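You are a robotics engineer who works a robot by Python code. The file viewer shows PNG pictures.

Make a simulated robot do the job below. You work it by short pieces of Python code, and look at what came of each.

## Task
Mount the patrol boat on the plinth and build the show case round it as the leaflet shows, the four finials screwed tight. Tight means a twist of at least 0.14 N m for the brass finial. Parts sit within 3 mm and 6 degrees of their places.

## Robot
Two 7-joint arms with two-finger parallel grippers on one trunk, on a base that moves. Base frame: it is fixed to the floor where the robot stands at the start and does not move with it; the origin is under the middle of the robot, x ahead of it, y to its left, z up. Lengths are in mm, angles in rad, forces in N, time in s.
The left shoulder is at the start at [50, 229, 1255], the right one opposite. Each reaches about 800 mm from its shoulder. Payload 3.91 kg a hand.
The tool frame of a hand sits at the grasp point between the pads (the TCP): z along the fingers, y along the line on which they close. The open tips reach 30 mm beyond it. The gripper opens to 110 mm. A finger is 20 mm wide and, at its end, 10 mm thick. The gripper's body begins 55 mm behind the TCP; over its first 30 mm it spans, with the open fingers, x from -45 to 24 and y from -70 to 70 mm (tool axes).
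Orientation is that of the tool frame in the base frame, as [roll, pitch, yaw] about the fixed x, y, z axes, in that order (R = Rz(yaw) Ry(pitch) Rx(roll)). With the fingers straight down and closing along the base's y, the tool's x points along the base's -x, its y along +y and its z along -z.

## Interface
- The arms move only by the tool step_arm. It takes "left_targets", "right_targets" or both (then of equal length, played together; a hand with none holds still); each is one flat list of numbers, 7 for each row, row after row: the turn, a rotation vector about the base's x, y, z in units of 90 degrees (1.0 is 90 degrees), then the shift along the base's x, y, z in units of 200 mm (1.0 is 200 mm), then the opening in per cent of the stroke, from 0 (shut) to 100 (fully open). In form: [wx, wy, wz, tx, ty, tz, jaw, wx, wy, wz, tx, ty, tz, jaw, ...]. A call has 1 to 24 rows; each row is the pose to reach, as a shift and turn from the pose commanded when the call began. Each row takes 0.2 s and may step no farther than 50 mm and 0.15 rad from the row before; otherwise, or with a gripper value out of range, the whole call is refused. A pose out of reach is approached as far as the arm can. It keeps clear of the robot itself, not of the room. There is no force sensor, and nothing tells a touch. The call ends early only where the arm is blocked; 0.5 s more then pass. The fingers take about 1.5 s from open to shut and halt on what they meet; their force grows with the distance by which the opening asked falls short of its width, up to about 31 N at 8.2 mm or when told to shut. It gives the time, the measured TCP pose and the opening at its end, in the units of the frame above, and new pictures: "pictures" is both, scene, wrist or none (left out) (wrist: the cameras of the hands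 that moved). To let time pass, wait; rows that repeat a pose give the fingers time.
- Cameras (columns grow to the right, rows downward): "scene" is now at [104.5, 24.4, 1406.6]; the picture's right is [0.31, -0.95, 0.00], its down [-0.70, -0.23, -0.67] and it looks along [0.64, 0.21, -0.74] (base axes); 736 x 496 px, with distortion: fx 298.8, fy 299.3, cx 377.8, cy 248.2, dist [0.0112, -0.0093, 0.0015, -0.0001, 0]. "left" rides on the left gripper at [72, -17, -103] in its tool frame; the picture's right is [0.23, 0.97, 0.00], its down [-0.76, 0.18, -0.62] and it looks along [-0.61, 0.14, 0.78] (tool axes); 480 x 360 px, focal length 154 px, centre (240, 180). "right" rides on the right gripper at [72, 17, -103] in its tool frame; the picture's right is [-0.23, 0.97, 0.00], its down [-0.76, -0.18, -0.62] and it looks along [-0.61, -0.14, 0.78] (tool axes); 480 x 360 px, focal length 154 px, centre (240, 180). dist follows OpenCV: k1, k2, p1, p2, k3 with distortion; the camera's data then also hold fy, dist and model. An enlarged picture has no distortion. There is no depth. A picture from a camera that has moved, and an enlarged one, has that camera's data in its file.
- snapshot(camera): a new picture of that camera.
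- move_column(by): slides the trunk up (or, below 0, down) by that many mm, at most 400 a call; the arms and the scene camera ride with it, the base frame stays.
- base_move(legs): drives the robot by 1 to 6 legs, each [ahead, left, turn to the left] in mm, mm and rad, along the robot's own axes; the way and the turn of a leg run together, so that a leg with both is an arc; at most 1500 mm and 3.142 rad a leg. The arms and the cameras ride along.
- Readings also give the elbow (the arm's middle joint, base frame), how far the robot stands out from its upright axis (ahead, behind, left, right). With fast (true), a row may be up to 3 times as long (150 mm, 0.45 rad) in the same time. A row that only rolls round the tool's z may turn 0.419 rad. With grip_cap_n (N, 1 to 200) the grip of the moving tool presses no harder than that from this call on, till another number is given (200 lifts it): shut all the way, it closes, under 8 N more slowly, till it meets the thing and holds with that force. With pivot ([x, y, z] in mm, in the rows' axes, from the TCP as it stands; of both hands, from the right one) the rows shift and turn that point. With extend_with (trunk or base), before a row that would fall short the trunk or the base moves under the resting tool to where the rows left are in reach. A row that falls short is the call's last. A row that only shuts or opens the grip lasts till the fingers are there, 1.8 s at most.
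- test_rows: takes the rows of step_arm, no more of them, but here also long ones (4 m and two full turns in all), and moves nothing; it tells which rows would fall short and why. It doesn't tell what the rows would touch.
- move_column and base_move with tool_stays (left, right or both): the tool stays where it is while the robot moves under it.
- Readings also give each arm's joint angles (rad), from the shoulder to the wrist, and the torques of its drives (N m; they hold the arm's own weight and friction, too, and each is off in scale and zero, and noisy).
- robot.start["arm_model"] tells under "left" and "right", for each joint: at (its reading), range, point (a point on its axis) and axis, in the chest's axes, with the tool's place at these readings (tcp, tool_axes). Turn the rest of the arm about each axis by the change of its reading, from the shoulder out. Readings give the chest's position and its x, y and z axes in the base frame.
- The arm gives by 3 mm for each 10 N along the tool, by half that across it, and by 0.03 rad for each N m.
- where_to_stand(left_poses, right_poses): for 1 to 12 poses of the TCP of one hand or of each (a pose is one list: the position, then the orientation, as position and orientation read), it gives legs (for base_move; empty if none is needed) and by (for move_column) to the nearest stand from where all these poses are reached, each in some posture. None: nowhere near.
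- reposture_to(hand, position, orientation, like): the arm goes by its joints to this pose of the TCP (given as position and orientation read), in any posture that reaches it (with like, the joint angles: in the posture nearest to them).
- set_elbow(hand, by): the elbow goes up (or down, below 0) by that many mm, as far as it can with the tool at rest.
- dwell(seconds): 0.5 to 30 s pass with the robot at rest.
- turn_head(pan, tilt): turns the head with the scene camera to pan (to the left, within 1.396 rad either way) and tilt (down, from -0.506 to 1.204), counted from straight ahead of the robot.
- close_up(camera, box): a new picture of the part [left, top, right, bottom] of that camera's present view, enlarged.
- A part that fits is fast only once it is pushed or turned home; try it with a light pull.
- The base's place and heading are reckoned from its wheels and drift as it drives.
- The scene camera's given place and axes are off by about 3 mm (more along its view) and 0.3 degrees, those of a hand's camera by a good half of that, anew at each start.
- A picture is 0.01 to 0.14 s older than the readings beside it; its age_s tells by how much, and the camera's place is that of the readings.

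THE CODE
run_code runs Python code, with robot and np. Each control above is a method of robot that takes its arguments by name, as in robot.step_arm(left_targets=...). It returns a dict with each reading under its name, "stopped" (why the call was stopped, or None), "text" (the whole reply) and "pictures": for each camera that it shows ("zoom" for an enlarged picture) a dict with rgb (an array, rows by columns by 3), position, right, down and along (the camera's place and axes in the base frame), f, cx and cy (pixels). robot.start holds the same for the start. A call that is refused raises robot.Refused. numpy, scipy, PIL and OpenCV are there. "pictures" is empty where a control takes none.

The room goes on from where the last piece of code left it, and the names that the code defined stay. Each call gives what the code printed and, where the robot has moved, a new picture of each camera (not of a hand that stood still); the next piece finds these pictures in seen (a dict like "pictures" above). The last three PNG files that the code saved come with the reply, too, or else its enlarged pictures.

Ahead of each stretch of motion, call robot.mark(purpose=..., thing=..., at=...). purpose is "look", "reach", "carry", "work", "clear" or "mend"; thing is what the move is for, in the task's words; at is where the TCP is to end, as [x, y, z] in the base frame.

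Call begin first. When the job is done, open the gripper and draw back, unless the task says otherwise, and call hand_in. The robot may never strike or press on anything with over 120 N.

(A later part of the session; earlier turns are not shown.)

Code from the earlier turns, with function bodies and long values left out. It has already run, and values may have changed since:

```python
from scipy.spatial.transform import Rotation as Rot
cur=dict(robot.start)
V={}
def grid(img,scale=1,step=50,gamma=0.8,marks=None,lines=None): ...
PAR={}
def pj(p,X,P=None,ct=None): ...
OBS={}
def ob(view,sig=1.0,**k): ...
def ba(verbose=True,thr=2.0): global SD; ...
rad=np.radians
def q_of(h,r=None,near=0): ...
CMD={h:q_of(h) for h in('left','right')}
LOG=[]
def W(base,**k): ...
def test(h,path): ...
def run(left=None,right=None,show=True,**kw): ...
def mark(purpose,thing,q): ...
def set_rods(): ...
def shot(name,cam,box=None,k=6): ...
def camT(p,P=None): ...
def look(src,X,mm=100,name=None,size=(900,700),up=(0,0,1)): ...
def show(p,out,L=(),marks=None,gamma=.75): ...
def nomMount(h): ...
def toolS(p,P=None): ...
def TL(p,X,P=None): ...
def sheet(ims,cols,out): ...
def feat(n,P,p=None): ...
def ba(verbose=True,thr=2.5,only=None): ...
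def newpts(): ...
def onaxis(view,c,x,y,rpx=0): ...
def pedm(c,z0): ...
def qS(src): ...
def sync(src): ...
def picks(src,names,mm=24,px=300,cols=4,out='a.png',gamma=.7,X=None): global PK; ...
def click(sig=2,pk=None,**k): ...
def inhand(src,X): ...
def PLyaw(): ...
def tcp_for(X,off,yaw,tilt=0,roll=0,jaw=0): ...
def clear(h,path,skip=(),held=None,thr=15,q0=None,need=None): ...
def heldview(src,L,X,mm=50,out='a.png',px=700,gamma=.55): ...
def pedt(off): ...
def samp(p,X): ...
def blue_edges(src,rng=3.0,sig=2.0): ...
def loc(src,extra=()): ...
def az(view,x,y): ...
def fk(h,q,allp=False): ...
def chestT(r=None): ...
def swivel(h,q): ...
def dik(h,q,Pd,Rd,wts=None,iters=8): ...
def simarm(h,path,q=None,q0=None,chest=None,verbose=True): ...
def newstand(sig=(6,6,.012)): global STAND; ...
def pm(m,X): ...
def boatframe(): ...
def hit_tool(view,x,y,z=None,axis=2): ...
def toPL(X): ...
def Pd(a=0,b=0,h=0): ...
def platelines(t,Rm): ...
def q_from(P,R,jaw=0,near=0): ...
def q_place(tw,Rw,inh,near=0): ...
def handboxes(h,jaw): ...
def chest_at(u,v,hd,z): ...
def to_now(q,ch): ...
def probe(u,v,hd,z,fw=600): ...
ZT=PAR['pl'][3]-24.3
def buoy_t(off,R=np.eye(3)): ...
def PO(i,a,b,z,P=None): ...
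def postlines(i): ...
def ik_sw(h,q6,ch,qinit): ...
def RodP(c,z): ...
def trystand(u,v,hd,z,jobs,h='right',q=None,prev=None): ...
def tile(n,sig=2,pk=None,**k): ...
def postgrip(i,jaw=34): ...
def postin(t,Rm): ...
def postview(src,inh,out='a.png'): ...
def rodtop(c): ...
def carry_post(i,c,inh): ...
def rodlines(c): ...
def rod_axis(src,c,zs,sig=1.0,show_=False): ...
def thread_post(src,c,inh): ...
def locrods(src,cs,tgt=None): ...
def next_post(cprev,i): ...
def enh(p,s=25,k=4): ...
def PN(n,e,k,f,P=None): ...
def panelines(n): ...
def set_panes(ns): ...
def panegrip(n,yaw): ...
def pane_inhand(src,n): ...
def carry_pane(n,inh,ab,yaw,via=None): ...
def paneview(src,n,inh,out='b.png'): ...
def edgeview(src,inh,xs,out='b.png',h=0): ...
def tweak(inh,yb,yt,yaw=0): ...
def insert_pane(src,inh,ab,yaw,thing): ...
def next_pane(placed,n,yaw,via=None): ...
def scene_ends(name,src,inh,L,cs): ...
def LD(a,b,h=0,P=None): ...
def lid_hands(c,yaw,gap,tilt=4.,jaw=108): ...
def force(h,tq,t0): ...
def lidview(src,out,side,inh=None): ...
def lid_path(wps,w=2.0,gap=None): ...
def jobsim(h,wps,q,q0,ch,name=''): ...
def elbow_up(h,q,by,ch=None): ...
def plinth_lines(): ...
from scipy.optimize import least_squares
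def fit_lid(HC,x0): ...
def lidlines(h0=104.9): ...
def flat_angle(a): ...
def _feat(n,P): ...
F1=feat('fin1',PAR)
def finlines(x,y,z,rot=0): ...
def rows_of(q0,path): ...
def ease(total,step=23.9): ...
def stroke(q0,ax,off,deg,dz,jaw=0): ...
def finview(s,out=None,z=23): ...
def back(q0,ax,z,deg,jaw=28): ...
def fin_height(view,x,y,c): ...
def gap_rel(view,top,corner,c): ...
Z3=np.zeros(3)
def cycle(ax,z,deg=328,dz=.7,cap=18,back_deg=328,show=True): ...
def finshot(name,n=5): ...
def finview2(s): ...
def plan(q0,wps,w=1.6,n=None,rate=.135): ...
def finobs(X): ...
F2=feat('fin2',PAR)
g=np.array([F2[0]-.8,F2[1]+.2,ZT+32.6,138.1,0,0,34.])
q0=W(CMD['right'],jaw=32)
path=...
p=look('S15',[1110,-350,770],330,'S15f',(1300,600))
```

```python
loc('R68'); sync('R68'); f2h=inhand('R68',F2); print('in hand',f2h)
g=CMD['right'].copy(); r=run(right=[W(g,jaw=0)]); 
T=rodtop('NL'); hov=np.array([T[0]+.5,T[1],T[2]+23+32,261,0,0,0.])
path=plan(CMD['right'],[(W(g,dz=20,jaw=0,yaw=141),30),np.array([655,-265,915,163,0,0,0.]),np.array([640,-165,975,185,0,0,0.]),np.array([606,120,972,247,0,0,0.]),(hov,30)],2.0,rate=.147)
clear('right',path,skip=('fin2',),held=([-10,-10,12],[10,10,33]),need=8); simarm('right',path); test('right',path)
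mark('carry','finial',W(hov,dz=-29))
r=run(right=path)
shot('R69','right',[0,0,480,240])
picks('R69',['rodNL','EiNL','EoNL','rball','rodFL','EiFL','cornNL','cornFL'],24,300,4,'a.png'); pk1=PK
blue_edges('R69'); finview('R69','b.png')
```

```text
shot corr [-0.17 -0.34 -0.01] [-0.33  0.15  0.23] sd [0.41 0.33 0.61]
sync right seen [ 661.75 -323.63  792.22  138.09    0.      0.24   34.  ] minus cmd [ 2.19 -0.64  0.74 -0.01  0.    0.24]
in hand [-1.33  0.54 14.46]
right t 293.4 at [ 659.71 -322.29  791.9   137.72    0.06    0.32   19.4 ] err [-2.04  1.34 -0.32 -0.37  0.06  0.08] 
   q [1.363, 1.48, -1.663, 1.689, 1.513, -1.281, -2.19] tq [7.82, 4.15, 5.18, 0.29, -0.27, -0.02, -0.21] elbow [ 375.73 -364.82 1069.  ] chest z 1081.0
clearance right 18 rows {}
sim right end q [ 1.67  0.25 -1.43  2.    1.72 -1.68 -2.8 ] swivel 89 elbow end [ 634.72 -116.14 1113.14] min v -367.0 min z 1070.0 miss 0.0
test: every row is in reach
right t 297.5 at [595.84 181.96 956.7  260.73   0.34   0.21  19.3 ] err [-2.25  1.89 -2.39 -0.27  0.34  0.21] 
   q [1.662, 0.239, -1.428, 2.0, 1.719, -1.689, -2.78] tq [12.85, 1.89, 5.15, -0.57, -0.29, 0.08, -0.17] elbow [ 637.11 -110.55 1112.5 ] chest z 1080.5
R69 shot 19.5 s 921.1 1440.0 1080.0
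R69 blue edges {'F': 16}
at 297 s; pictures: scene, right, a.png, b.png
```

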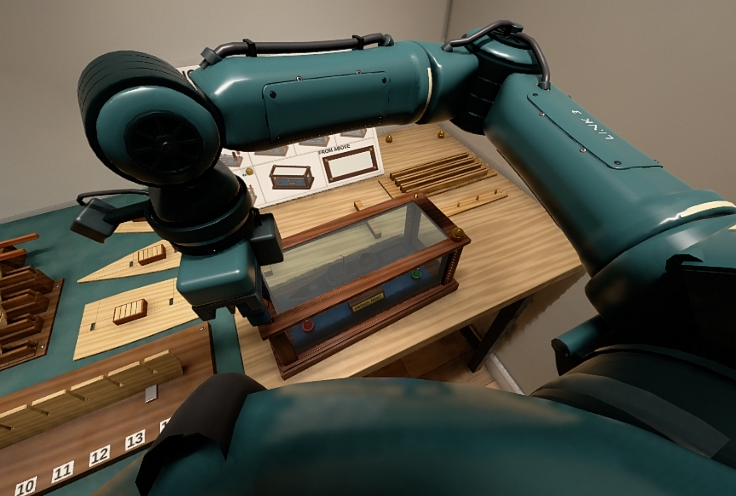

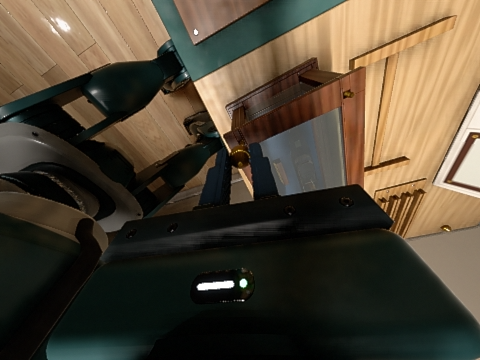

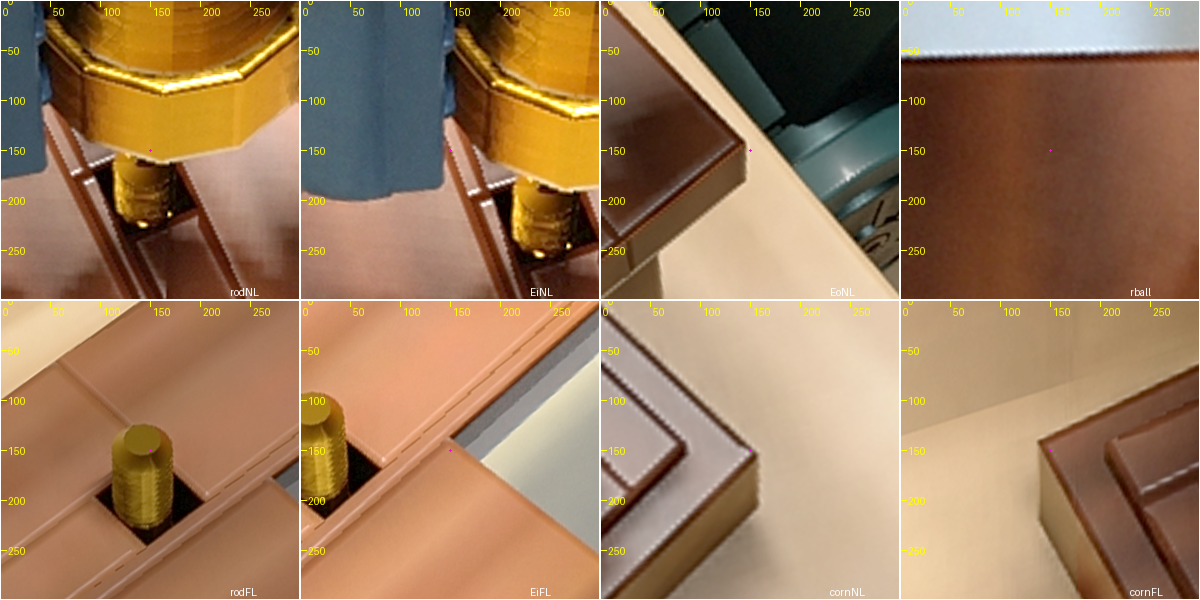

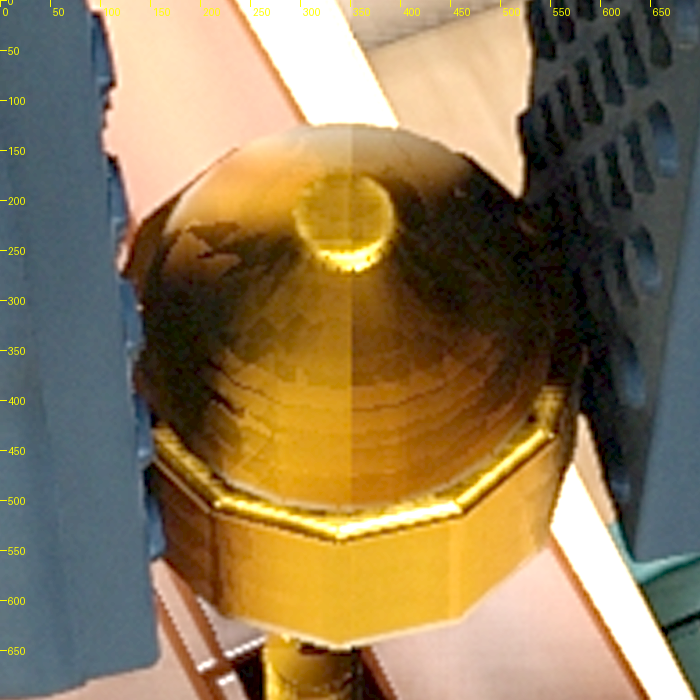

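```python
click(2,pk1,rodFL=(142,440)); click(4,pk1,cornNL=(758,454),cornFL=(1038,440)); click(8,pk1,EoNL=(746,145),EiFL=(448,438))
OBS[('R69_rodNL','lnrNL')]=(np.array([[145.,175],[145,190],[145,205]]),1.5)
loc('R69'); sync('R69')
for z in(13.,13.5,14.,14.5): print(hit_tool('R69f',345,214,z))
# depth of the held finial from the size of its twelve-sided rim
def fit_fin(view,top,ring,bottom,x0=(-.5,0,13.5,0,0)):
    p=V[view]; o,R=toolS(p)
    def model(x):
        Rf=Rot.from_euler('yz',[x[4],x[3]],degrees=True).as_matrix(); a=rad(15+30*np.arange(12)); c=np.array(x[:3])
        f=lambda P: pj(p,(P@Rf.T+c)@R.T+o)
        return f(np.zeros((1,3)))[0],f(np.c_[10.3*np.cos(a),10.3*np.sin(a),np.full(12,9.5)]),f(np.c_[10.3*np.cos(a),10.3*np.sin(a),np.full(12,18.6)])
    def res(x):
        t,r_,b=model(x); out=list(t-top)
        for P,M in((ring,r_),(bottom,b)):
            for q in P: out+=list(M[np.argmin(np.linalg.norm(M-q,axis=1))]-q)
        return out+[x[4]*1.5]
    s=least_squares(res,x0); return s.x,np.abs(s.fun).max()
print('R55',fit_fin('R55f',(348,218),[(222,519),(342,547),(466,522),(234,157),(470,160)],[(222,627),(342,657),(465,626),(549,550)]))
print('R69',fit_fin('R69f',(345,214),[(216,510),(339,540),(461,515),(552,433),(238,148)],[(220,617),(340,646),(462,618),(548,540)]))
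print('R54',fit_fin('R54f',(337,243),[(96,352),(581,360),(130,250),(546,256),(231,174),(445,176)],[(337,668)]),inhand('R54',F1))
print('R68',fit_fin('R68f',(330,219),[(90,336),(575,337),(131,229),(540,234),(541,442),(452,518)],[(330,654),(450,623)]),f2h)
```

```text
shot corr [-0.67 -0.4  -1.12] [-1.14 -1.63  0.68] sd [0.2  0.32 0.29]
sync right seen [596.41 182.84 958.09 261.02   0.37   0.18   0.  ] minus cmd [-1.68  2.77 -1.    0.02  0.37  0.18]
[-0.5   0.09 13.  ]
[-0.82  0.01 13.5 ]
[-1.13 -0.06 14.  ]
[-1.45 -0.13 14.5 ]
R55 (array([ 0.63,  0.29, 11.06, -0.52,  0.66]), np.float64(6.279453754122841))
R69 (array([-0.34,  0.13, 12.14, -0.11,  0.54]), np.float64(8.145081927217433))
R54 (array([ 0.93,  0.69, 12.7 , -1.29, -1.73]), np.float64(11.692175887070789)) [-0.45  0.52 15.19]
R68 (array([-0.21,  0.75, 12.32, -1.02,  0.34]), np.float64(5.285116608622275)) [-1.33  0.54 14.46]
at 297 s; pictures: none, as the robot has not moved
```

```python
off=hit_tool('R69f',345,214,14.4)+[0,0,18.8]
qa=tcp_for(T+[0,0,8],off,261,0,0,0); qb=tcp_for(T+[0,0,-6.0],off,261,0,0,0); print(qa-CMD['right'])
path=plan(CMD['right'],[(qa,7),(qb,4.5)],1.0); print(path[:,:3])
r=run(right=path)
shot('R70','right',[160,60,400,180])
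picks('R70',['rodFL','EoNL','EiFL','cornNL','cornFL'],24,300,5,'a.png'); pk1=PK
blue_edges('R70'); finview('R70','b.png')
```

```text
[  1.52  -1.42 -12.8   -0.02  -0.37  -0.18   0.  ]
[[596.81 182.46 954.68]
 [597.62 181.71 947.84]
 [597.92 181.42 942.46]
 [597.92 181.42 937.99]
 [597.92 181.42 933.52]
 [597.92 181.42 931.29]]
right t 299.1 at [596.82 179.09 930.   260.79  -0.34  -0.09  19.5 ] err [-1.1  -2.33 -1.29 -0.21 -0.34 -0.09] 
   q [1.607, 0.258, -1.47, 2.023, 1.651, -1.649, -2.786] tq [14.48, 2.56, 5.29, -0.72, -0.66, -0.19, -0.21] elbow [ 636.77 -120.41 1094.  ] chest z 1080.4
R70 shot 6.7 s 921.1 1440.0 1080.0
R70 blue edges {'F': 19, 'L': 5}
at 299 s; pictures: scene, right, a.png, b.png
```

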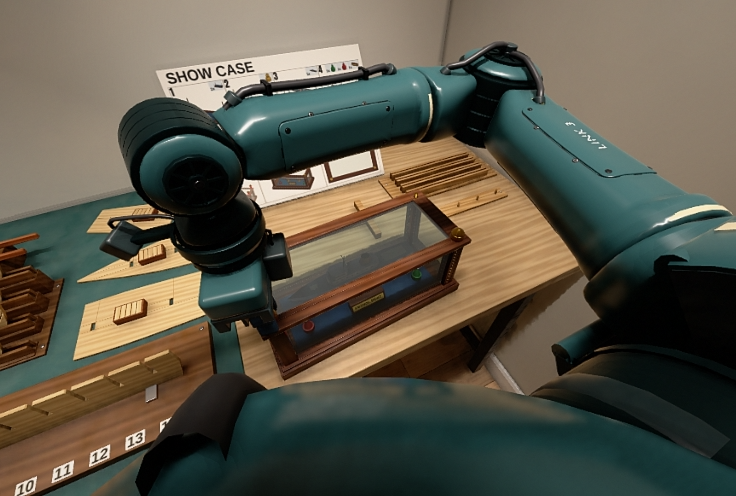

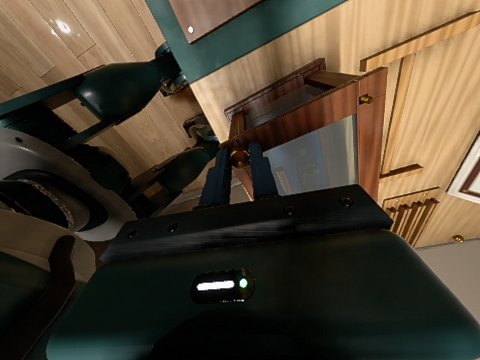

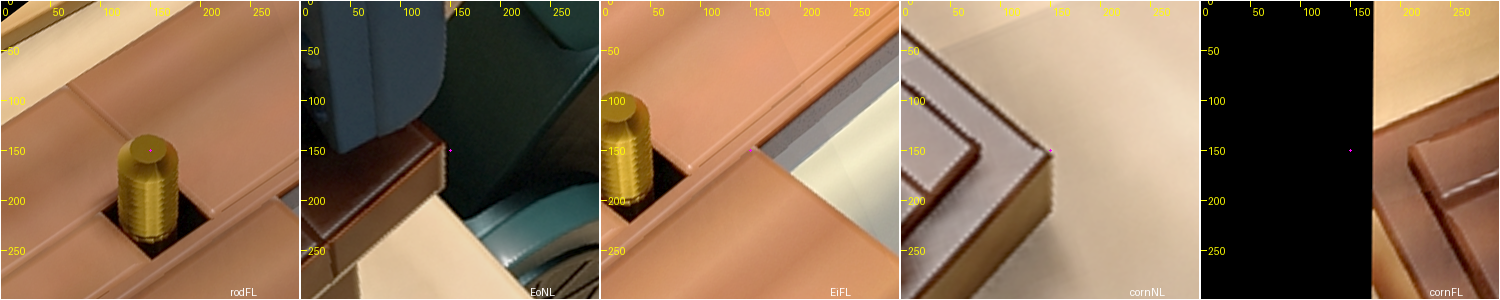

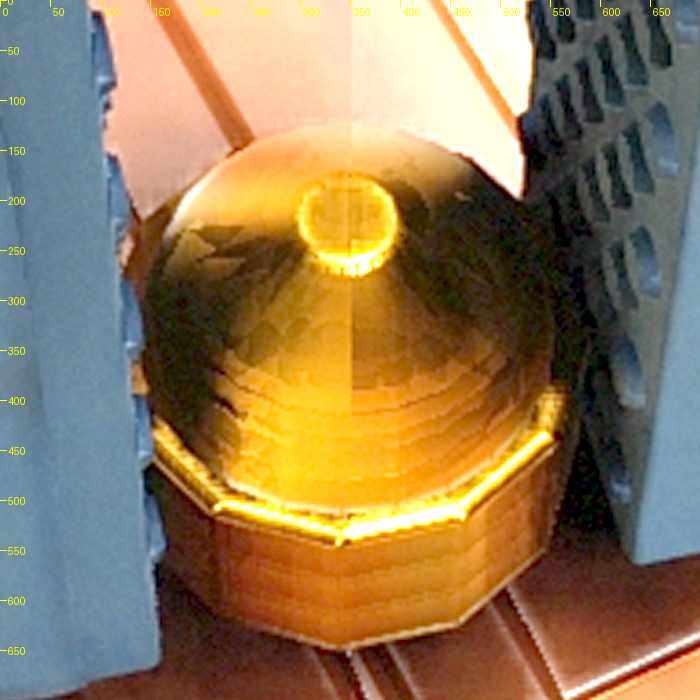

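```python
click(2,pk1,rodFL=(147,149)); click(4,pk1,cornNL=(1053,155)); click(8,pk1,EoNL=(445,143),EiFL=(756,146))
loc('R70'); print(qS('R70'),CMD['right'],(qS('R70')-CMD['right'])[:6])
fin_height('R70f',348,217,'NL'); print(TL('R70',off)-T)
for l in LOG[-3:]: print(l[1],l[5])
```

```text
shot corr [ 0.07 -0.06 -0.19] [-0.69  0.67 -0.76] sd [0.39 0.29 0.34]
[598.06 180.56 930.12 260.96  -0.35  -0.14   0.  ] [597.92 181.42 931.29 261.     0.     0.     0.  ] [ 0.14 -0.86 -1.18 -0.04 -0.35 -0.14]
finial top [597.84 179.96 916.51] side miss [ 0.26 -0.11] gap to lid 2.98
[ 0.09 -0.64 -7.19]
293.4 [7.82, 4.15, 5.18, 0.29, -0.27, -0.02, -0.21]
297.5 [12.85, 1.89, 5.15, -0.57, -0.29, 0.08, -0.17]
299.1 [14.48, 2.56, 5.29, -0.72, -0.66, -0.19, -0.21]
at 299 s; pictures: none, as the robot has not moved
```

```python
ax=T+[-.1,.3,0]
path=stroke(CMD['right'],ax,off,324,.9); test('right',path)
mark('work','finial',path[-1])
r=run(right=path)
if not r['stopped']:
    shot('R71','right',[160,60,400,180])
    r=run(right=back(CMD['right'],ax,929.8,330))
shot('R72','right',[160,60,400,180])
picks('R72',['rodFL','EoNL','EiFL','cornNL','cornFL'],24,300,5,'a.png'); pk1=PK
blue_edges('R72'); sheet([finview('R71'),finview('R72')],2,'b.png')
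```

```text
test: every row is in reach
right t 302.6 at [598.19 179.67 929.9  -63.11  -0.11   0.03  19.3 ] err [ 1.23 -1.99 -0.49 -0.11 -0.11  0.03] 
   q [1.888, 0.25, -1.719, 2.021, 1.822, -1.379, 2.822] tq [13.62, 1.96, 4.75, -1.44, -0.32, -0.03, -0.17] elbow [ 622.56 -116.87 1171.  ] chest z 1079.5
R71 shot 4.6 s 921.1 1440.0 1080.0
right t 306.4 at [597.88 179.48 930.3  267.21  -0.34  -0.21  28.5 ] err [ 0.4  -0.89  0.5   0.21 -0.34 -0.21] 
   q [1.607, 0.264, -1.478, 2.025, 1.648, -1.641, -2.901] tq [12.85, 2.01, 5.06, -0.32, -0.25, 0.05, -0.18] elbow [ 637.41 -119.49 1096.4 ] chest z 1082.2
R72 shot 4.6 s 921.1 1440.0 1080.0
R72 blue edges {'F': 15, 'L': 6}
at 306 s; pictures: scene, right, a.png, b.png
```

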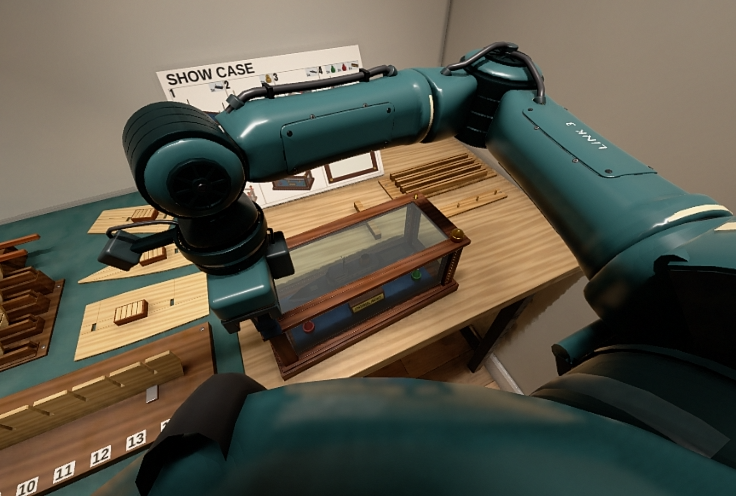

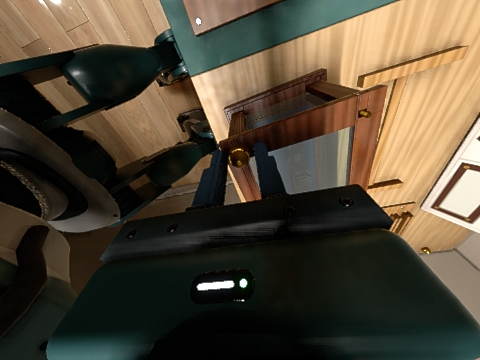

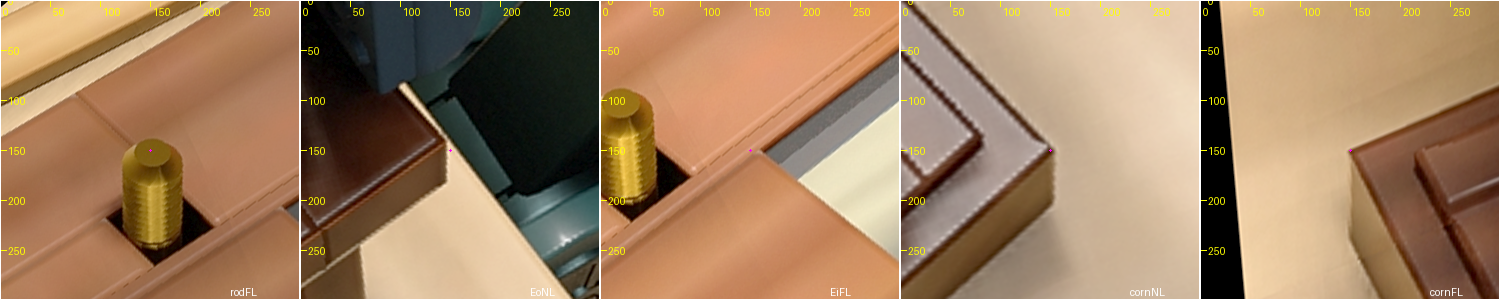

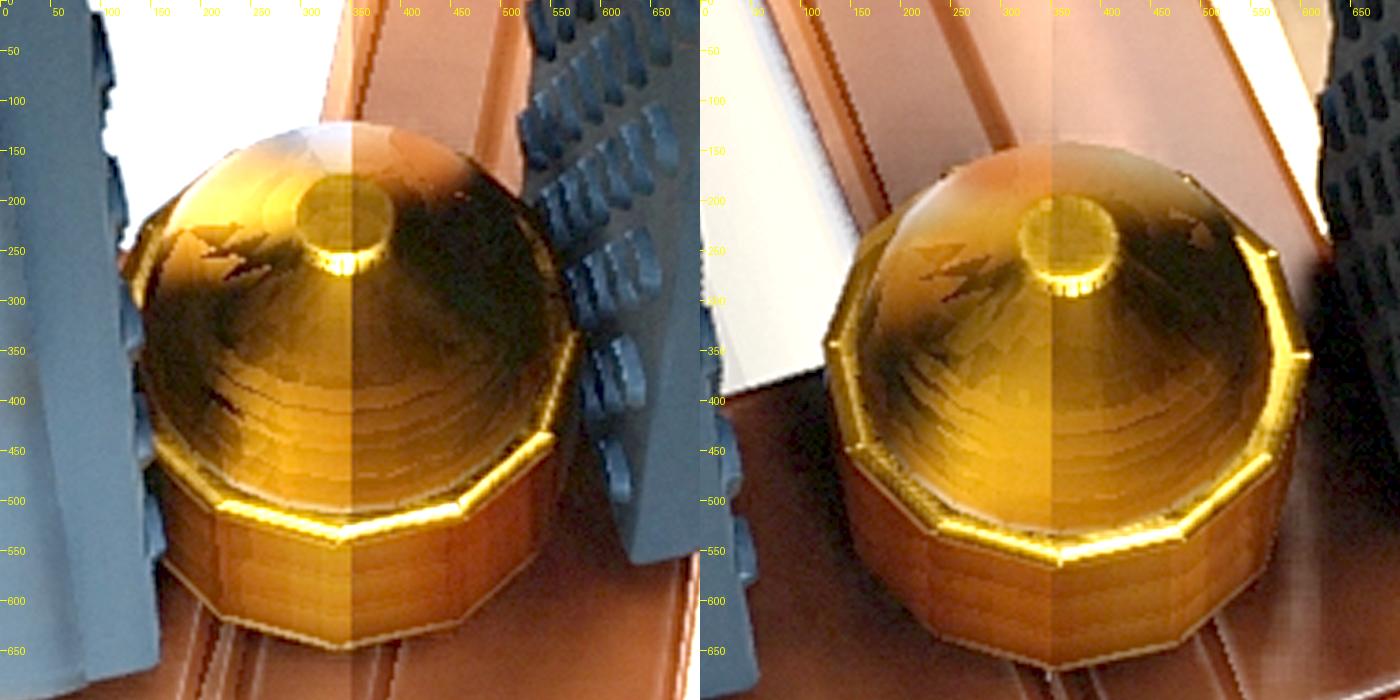

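```python
click(2,pk1,rodFL=(152,153)); click(4,pk1,cornNL=(1054,149),cornFL=(1350,150)); click(8,pk1,EoNL=(446,139),EiFL=(761,151))
loc('R72'); print(qS('R72'),CMD['right'],(qS('R72')-CMD['right'])[:6])
fin_height('R72f',368,239,'NL')
ims=[]
for s in('R70','R72'):
    p=look(s,T+[0,0,-8],44,s+'e',(700,700)); ims.append(grid(p['rgb'],1,50,.6))
sheet(ims,2,'a.png')
```

```text
shot corr [0.2  0.17 0.05] [-0.03  0.08 -0.03] sd [0.39 0.29 0.32]
[598.67 179.51 929.42 267.37  -0.3   -0.15  28.  ] [597.49 180.37 929.8  267.     0.     0.    28.  ] [ 1.18 -0.86 -0.38  0.37 -0.3  -0.15]
finial top [597.99 179.95 915.55] side miss [ 0.4  -0.12] gap to lid 2.01
at 306 s; pictures: a.png
```

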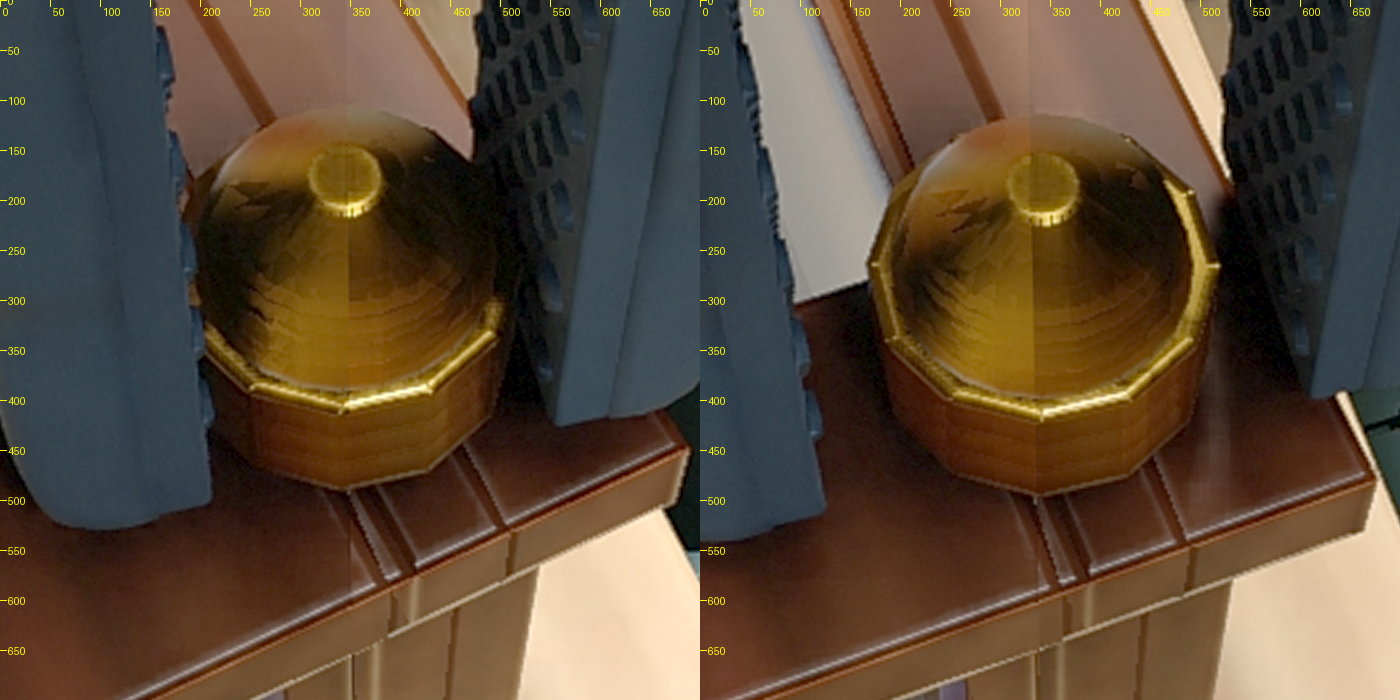

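```python
ZERO=-.209
def turn(ax,deg,dz):
    q0=W(CMD['right'],jaw=0); r=run(right=np.vstack([[q0],stroke(q0,ax,Z3,deg,dz)]),grip_cap_n=200,show=False)
    print('t',cur['time_s'],'yaw',round(CMD['right'][3]),'err',(q_of('right',near=CMD['right'][3])-CMD['right'])[:6].round(1),'w',cur['right_width'],'q7',cur['right_joint angles'][6],'twist',round(cur['right_joint torques'][6]-ZERO,2),r['stopped']); return r
ax=np.array([596.7,181.0,0])
r=turn(ax,330,1.2)
for z in(928.7,928.3):
    if r['stopped'] or cur['right_joint torques'][6]-ZERO>.1: break
    r=run(right=back(CMD['right'],ax,z,330),show=False)
    if not r['stopped']: r=turn(ax,330,.6)
shot('R73','right',[160,60,400,180]); finshot('R73b')
sheet([finview2('R71'),finview2('R73b')],2,'b.png')
```

```text
t 310.3 yaw -63 err [ 0.2 -1.5  1.  -0.5 -0.4  0. ] w 19.2 q7 2.836 twist 0.03 None
t 318.1 yaw -63 err [ 1.4 -1.4 -1.  -0.7 -0.1  0. ] w 19.3 q7 2.836 twist 0.05 None
t 325.7 yaw -63 err [-0.  -2.9 -0.1 -0.5 -0.2  0. ] w 19.6 q7 2.838 twist 0.02 None
R73 shot 4.4 s 921.1 1440.0 1080.0
R73b shot 0.8 s 921.1 1440.0 1080.0
at 326 s; pictures: scene, right, b.png
```

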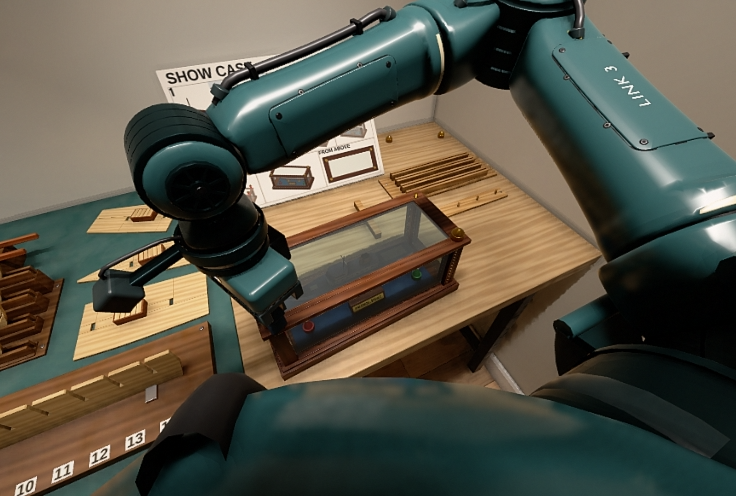

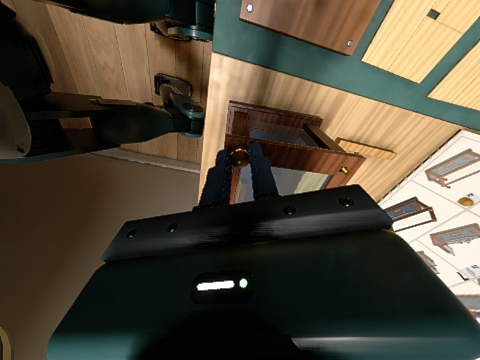

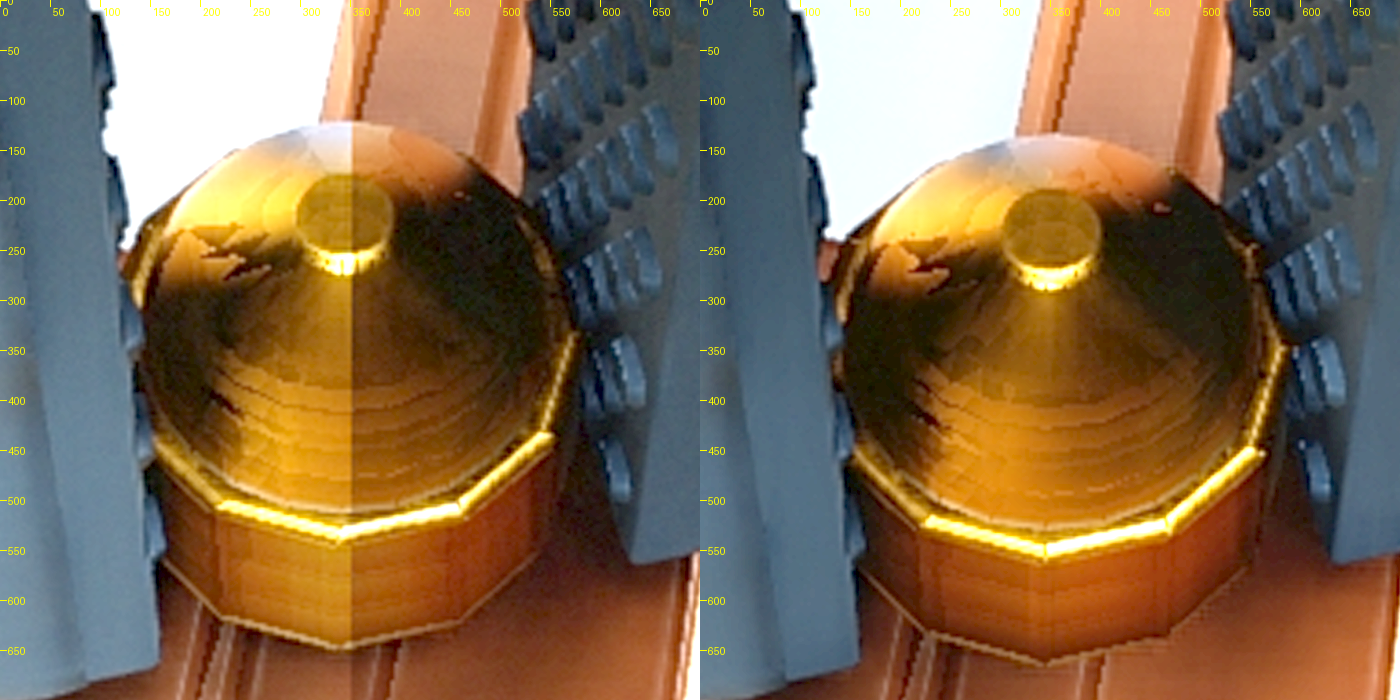

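```python
picks('R73',['rodFL','EoNL','EiFL','cornNL','cornFL'],24,300,5,'a.png'); pk1=PK
blue_edges('R73'); blue_edges('R71'); finview('R73')
picks('R71',['rodFL','EoNL','EiFL','cornNL','cornFL'],24,300,5,'b.png'); pk2=PK
ims=[]
for s in('R71','R73'):
    p=look(s,T+[0,0,-8],44,s+'e',(700,700)); ims.append(grid(p['rgb'],1,50,.6))
sheet(ims,2,'c.png')
```

```text
R73 blue edges {'F': 6, 'L': 7}
R71 blue edges {'F': 6, 'L': 7}
at 326 s; pictures: a.png, b.png, c.png
```

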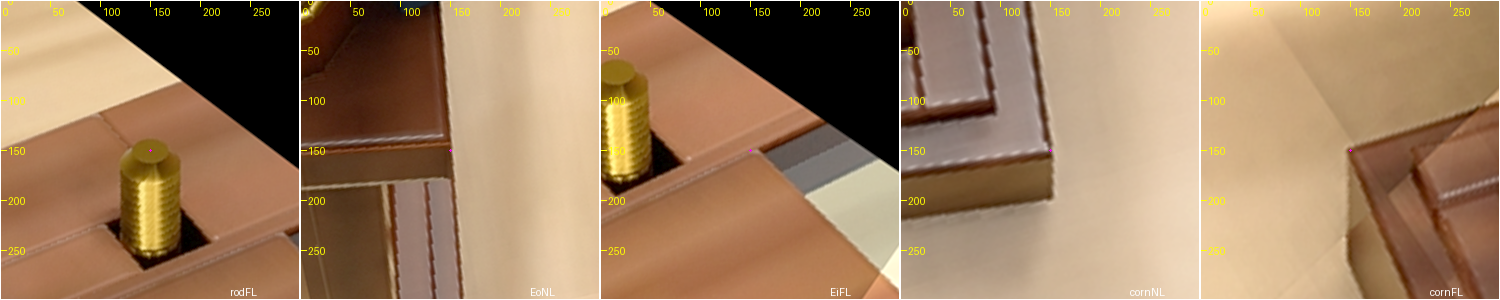

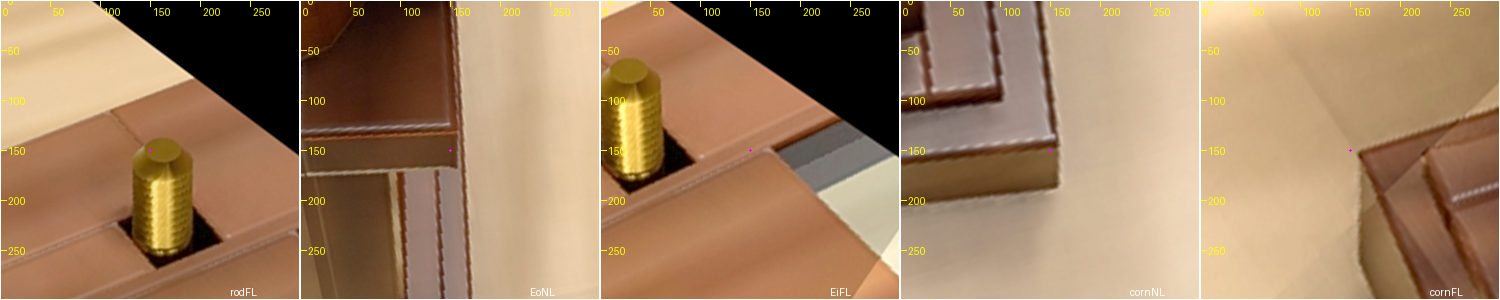

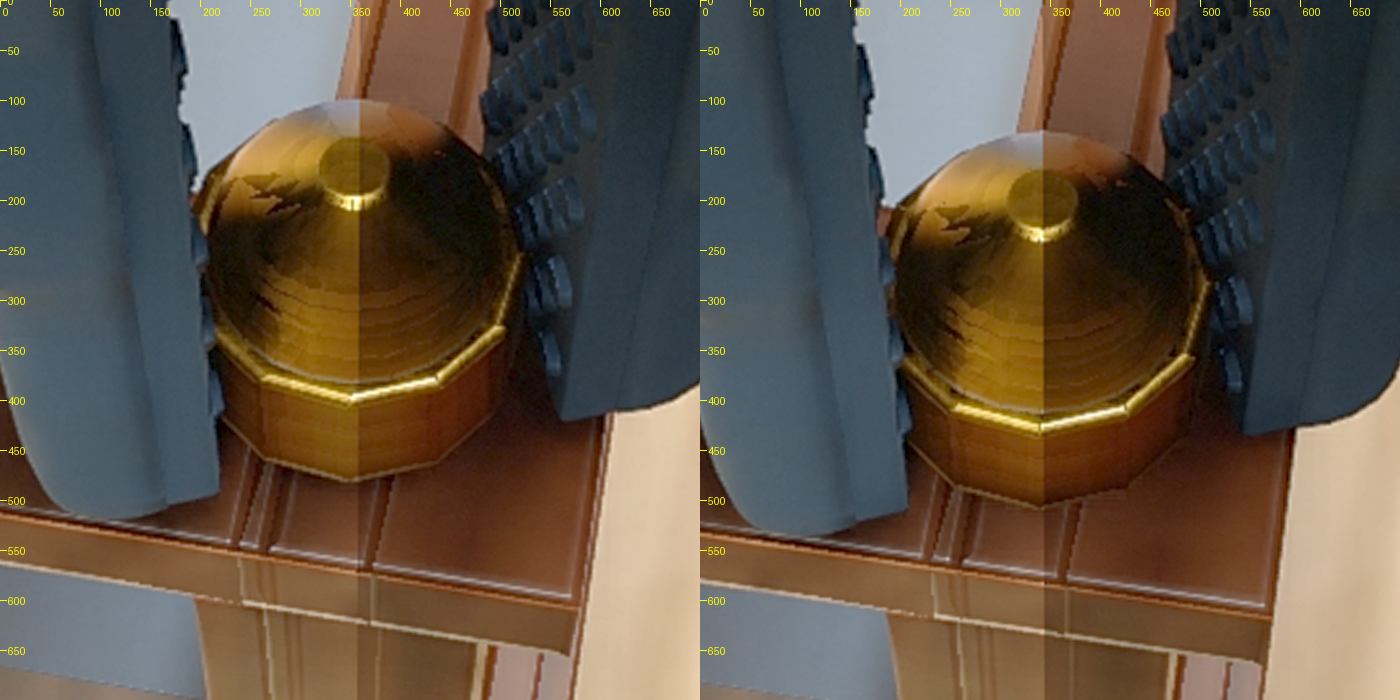

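```python
click(2,pk1,rodFL=(150,151)); click(4,pk1,cornNL=(1053,154),cornFL=(1349,148)); click(8,pk1,EoNL=(450,143),EiFL=(761,149))
click(2,pk2,rodFL=(163,150)); click(4,pk2,cornNL=(1058,143),cornFL=(1358,152)); click(8,pk2,EoNL=(458,131),EiFL=(774,149))
loc('R71'); loc('R73'); print(qS('R73'),(qS('R73')-CMD['right'])[:6])
fin_height('R71f',346,214,'NL'); fin_height('R73f',352,230,'NL')
```

```text
shot corr [ 0.19  0.92 -0.24] [-0.11 -0.21  0.68] sd [0.42 0.32 0.31]
shot corr [ 0.13  0.03 -0.08] [-0.45 -0.05  0.44] sd [0.42 0.32 0.31]
[598.29 179.67 926.56 -63.33  -0.27   0.08   0.  ] [ 1.59 -1.33 -1.14 -0.33 -0.27  0.08]
finial top [598.08 180.19 916.26] side miss [0.49 0.12] gap to lid 2.73
finial top [598.09 180.19 913.86] side miss [0.5  0.12] gap to lid 0.32
at 326 s; pictures: none, as the robot has not moved
```

```python
r=run(right=back(CMD['right'],ax,928.2,300),show=False)
if not r['stopped']: r=turn(ax,255,.3)
finshot('R74'); sheet([finview2('R73b'),finview2('R74')],2,'b.png')
```

```text
t 332.7 yaw -18 err [ 1.  -2.  -0.9  0.1 -0.2  0.1] w 20.3 q7 2.058 twist 0.14 None
R74 shot 1.0 s 921.1 1440.0 1080.0
at 333 s; pictures: scene, right, b.png
```

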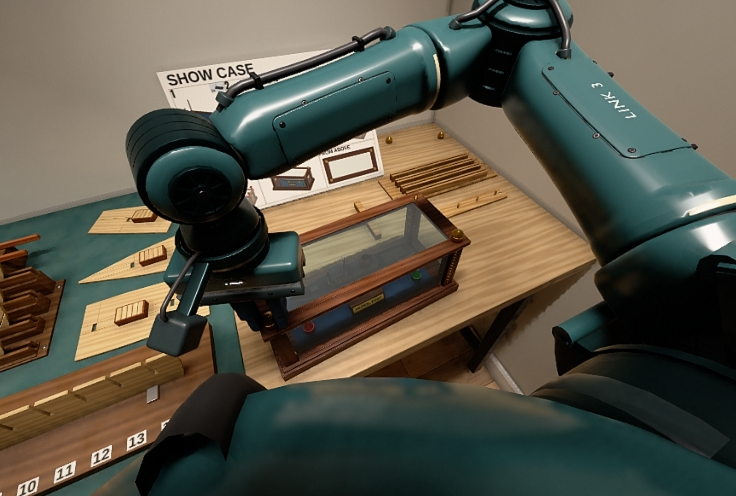

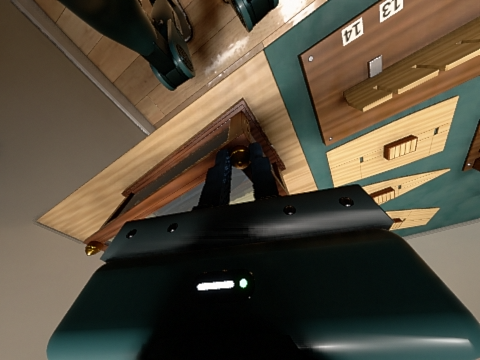

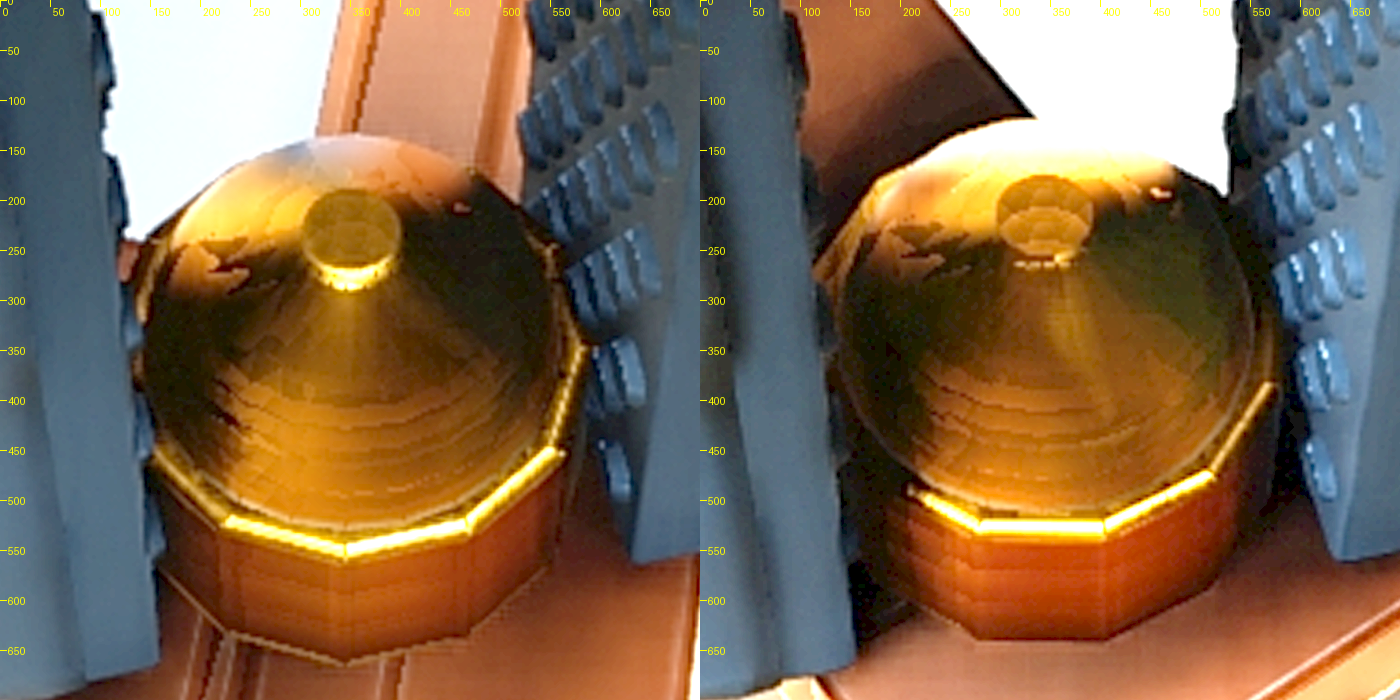

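```python
q0=CMD['right'].copy(); r=run(right=[W(q0,yaw=q0[3]-d) for d in(14,28,40,49)]); print('twist',cur['right_joint torques'][6]-ZERO)
finshot('R75'); sheet([finview2('R74'),finview2('R75')],2,'b.png')
```

```text
right t 333.9 at [597.75 179.65 927.7  -66.84  -0.34   0.15  19.4 ] err [ 1.05 -1.35 -0.2   0.16 -0.34  0.15] 
   q [1.843, 0.257, -1.7, 2.028, 1.784, -1.4, 2.899] tq [13.46, 1.69, 4.79, -1.66, 0.08, 0.08, -0.08] elbow [ 625.19 -119.28 1163.5 ] chest z 1082.4
twist 0.129
R75 shot 1.1 s 921.1 1440.0 1080.0
at 334 s; pictures: scene, right, b.png
```

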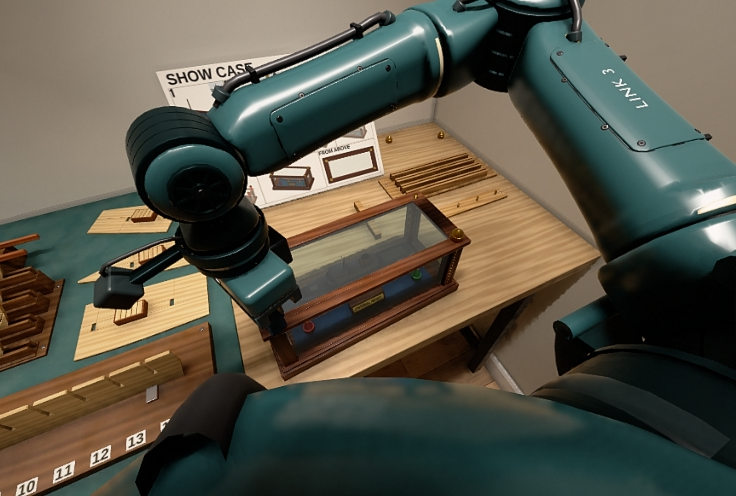

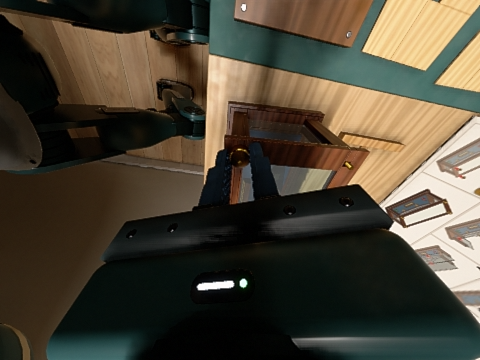

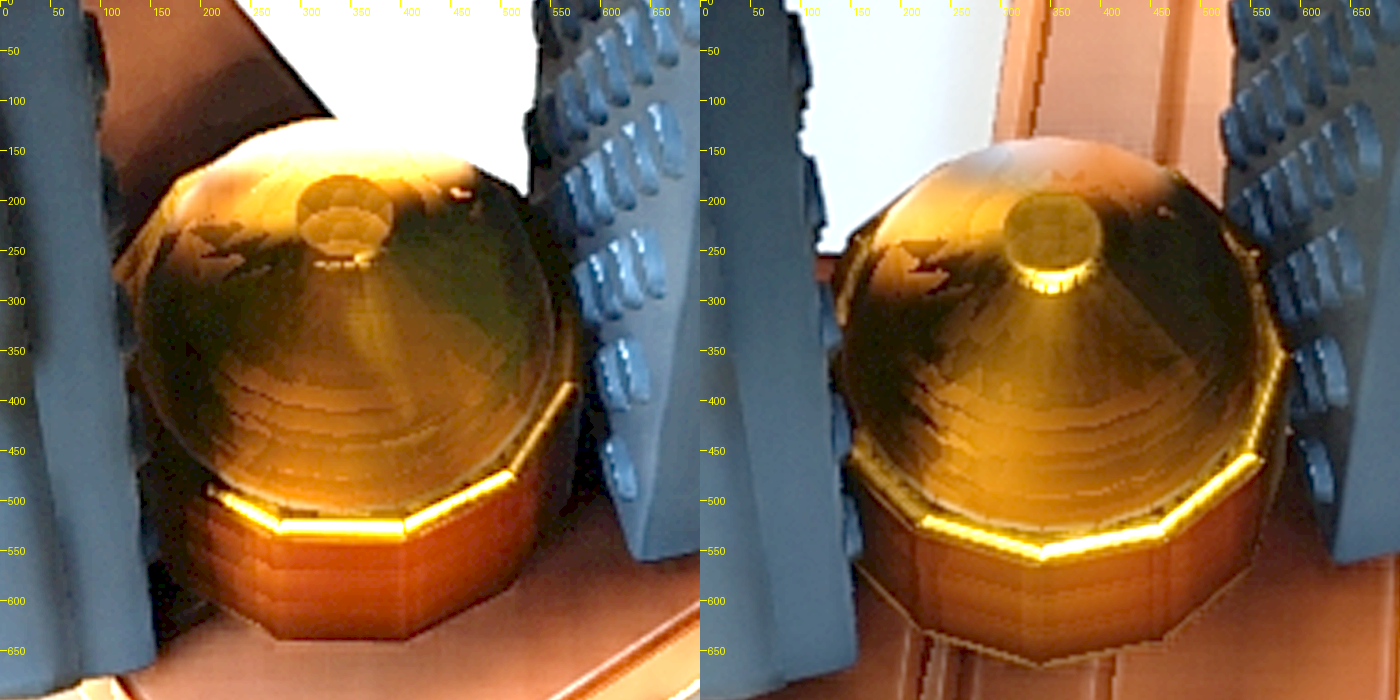

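```python
q0=CMD['right'].copy(); r=run(right=[W(q0,yaw=q0[3]-4.5)]); print('twist',cur['right_joint torques'][6]-ZERO)
finshot('R76'); sheet([finview2('R75'),finview2('R76')],2,'b.png')
```

```text
right t 334.3 at [597.75 179.65 927.8  -70.91  -0.17   0.03  19.7 ] err [ 1.05 -1.35 -0.1   0.59 -0.17  0.03] 
   q [1.848, 0.257, -1.703, 2.028, 1.787, -1.396, 2.971] tq [14.22, 2.18, 5.27, -2.05, -0.02, 0.01, -0.02] elbow [ 626.45 -116.78 1162.3 ] chest z 1082.4
twist 0.189
R76 shot 1.0 s 921.1 1440.0 1080.0
at 334 s; pictures: scene, right, b.png
```

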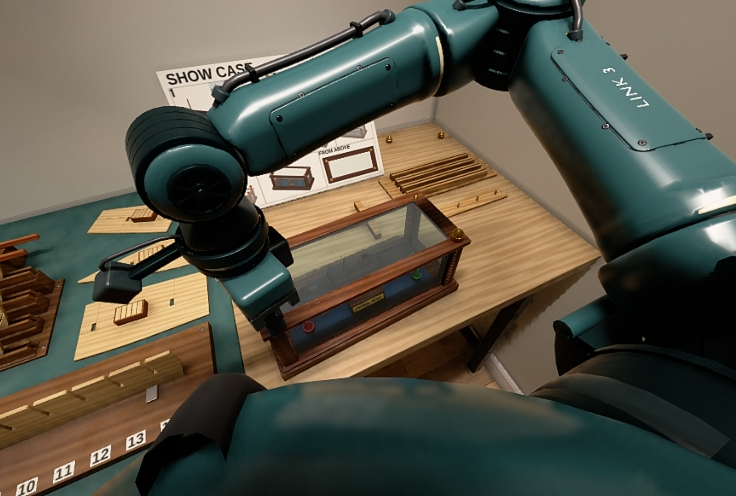

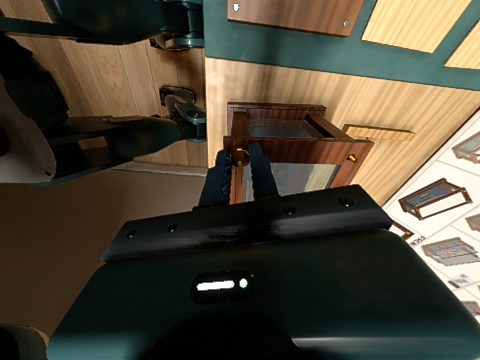

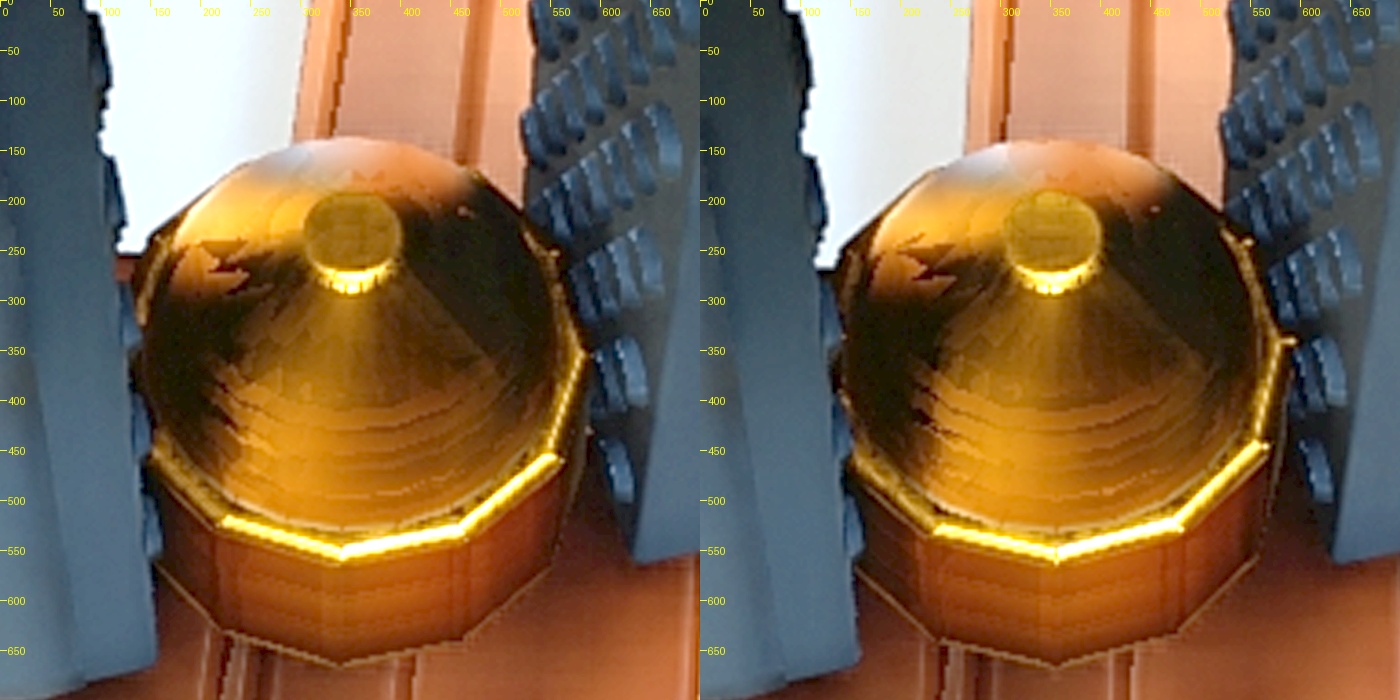

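```python
print(handboxes('right',34))
F3=feat('fin3',PAR); F4=feat('fin4',PAR); print(F3,F4,SD['pt_fin3'],SD['pt_fin4'])
ims=[]
for n,X in(('fin3',F3),('fin4',F4)):
    L=sorted([(np.linalg.norm(camT(V[k[0]])[0]-X),k[0]) for k in OBS if k[1]==n]); print(L)
    for d,s in L[:3]:
        s=s.split('_')[0]
        if s in V: p=look(s,X-[0,0,10],30,s+n+'x',(400,400)); ims.append(grid(p['rgb'],1,50,.6)); print(s)
sheet(ims,3,'a.png')
```

```text
{'f1': ([-10, 17.0, -55], [10, 27.0, 30]), 'f2': ([-10, -27.0, -55], [10, -17.0, 30]), 'f1b': ([-11, 17.0, -55], [11, 32.0, 8]), 'f2b': ([-11, -32.0, -55], [11, -17.0, 8]), 'body': ([-25, -54, -85], [25, 54, -55]), 'motor': ([-46, -24, -115], [0, 24, -55]), 'body2': ([-27, -55, -112], [27, 55, -85]), 'wrist': ([-40, -40, -230], [40, 40, -112]), 'cam': ([57, -3, -140], [102, 37, -91]), 'brk': ([28, -2, -142], [60, 26, -108])}
[1137.42 -264.96  778.07] [1092.52 -424.54  778.01] [0.65 0.56 0.58] [0.77 0.77 0.81]
[(np.float64(303.9840651939952), 'R44_fin3'), (np.float64(316.13588309037794), 'R35_fin3'), (np.float64(321.81220302503857), 'R41_fin3'), (np.float64(362.47937685930225), 'R34_fin3'), (np.float64(891.7548960571731), 'S6_fin3'), (np.float64(1008.2813483535177), 'paS4'), (np.float64(1059.243459912303), 'S2a'), (np.float64(1233.4356767965157), 'zb')]
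R44
R35
R41
[(np.float64(262.0447163729433), 'R44_fin4'), (np.float64(277.74915593399555), 'R41_fin4'), (np.float64(320.3165873467078), 'R38_fin4'), (np.float64(412.9222600301629), 'R34_fin4'), (np.float64(1072.3996126803384), 'paS4'), (np.float64(1096.93022086435), 'S2a'), (np.float64(1238.8996365276148), 'zb')]
R44
R41
R38
at 334 s; pictures: a.png
```

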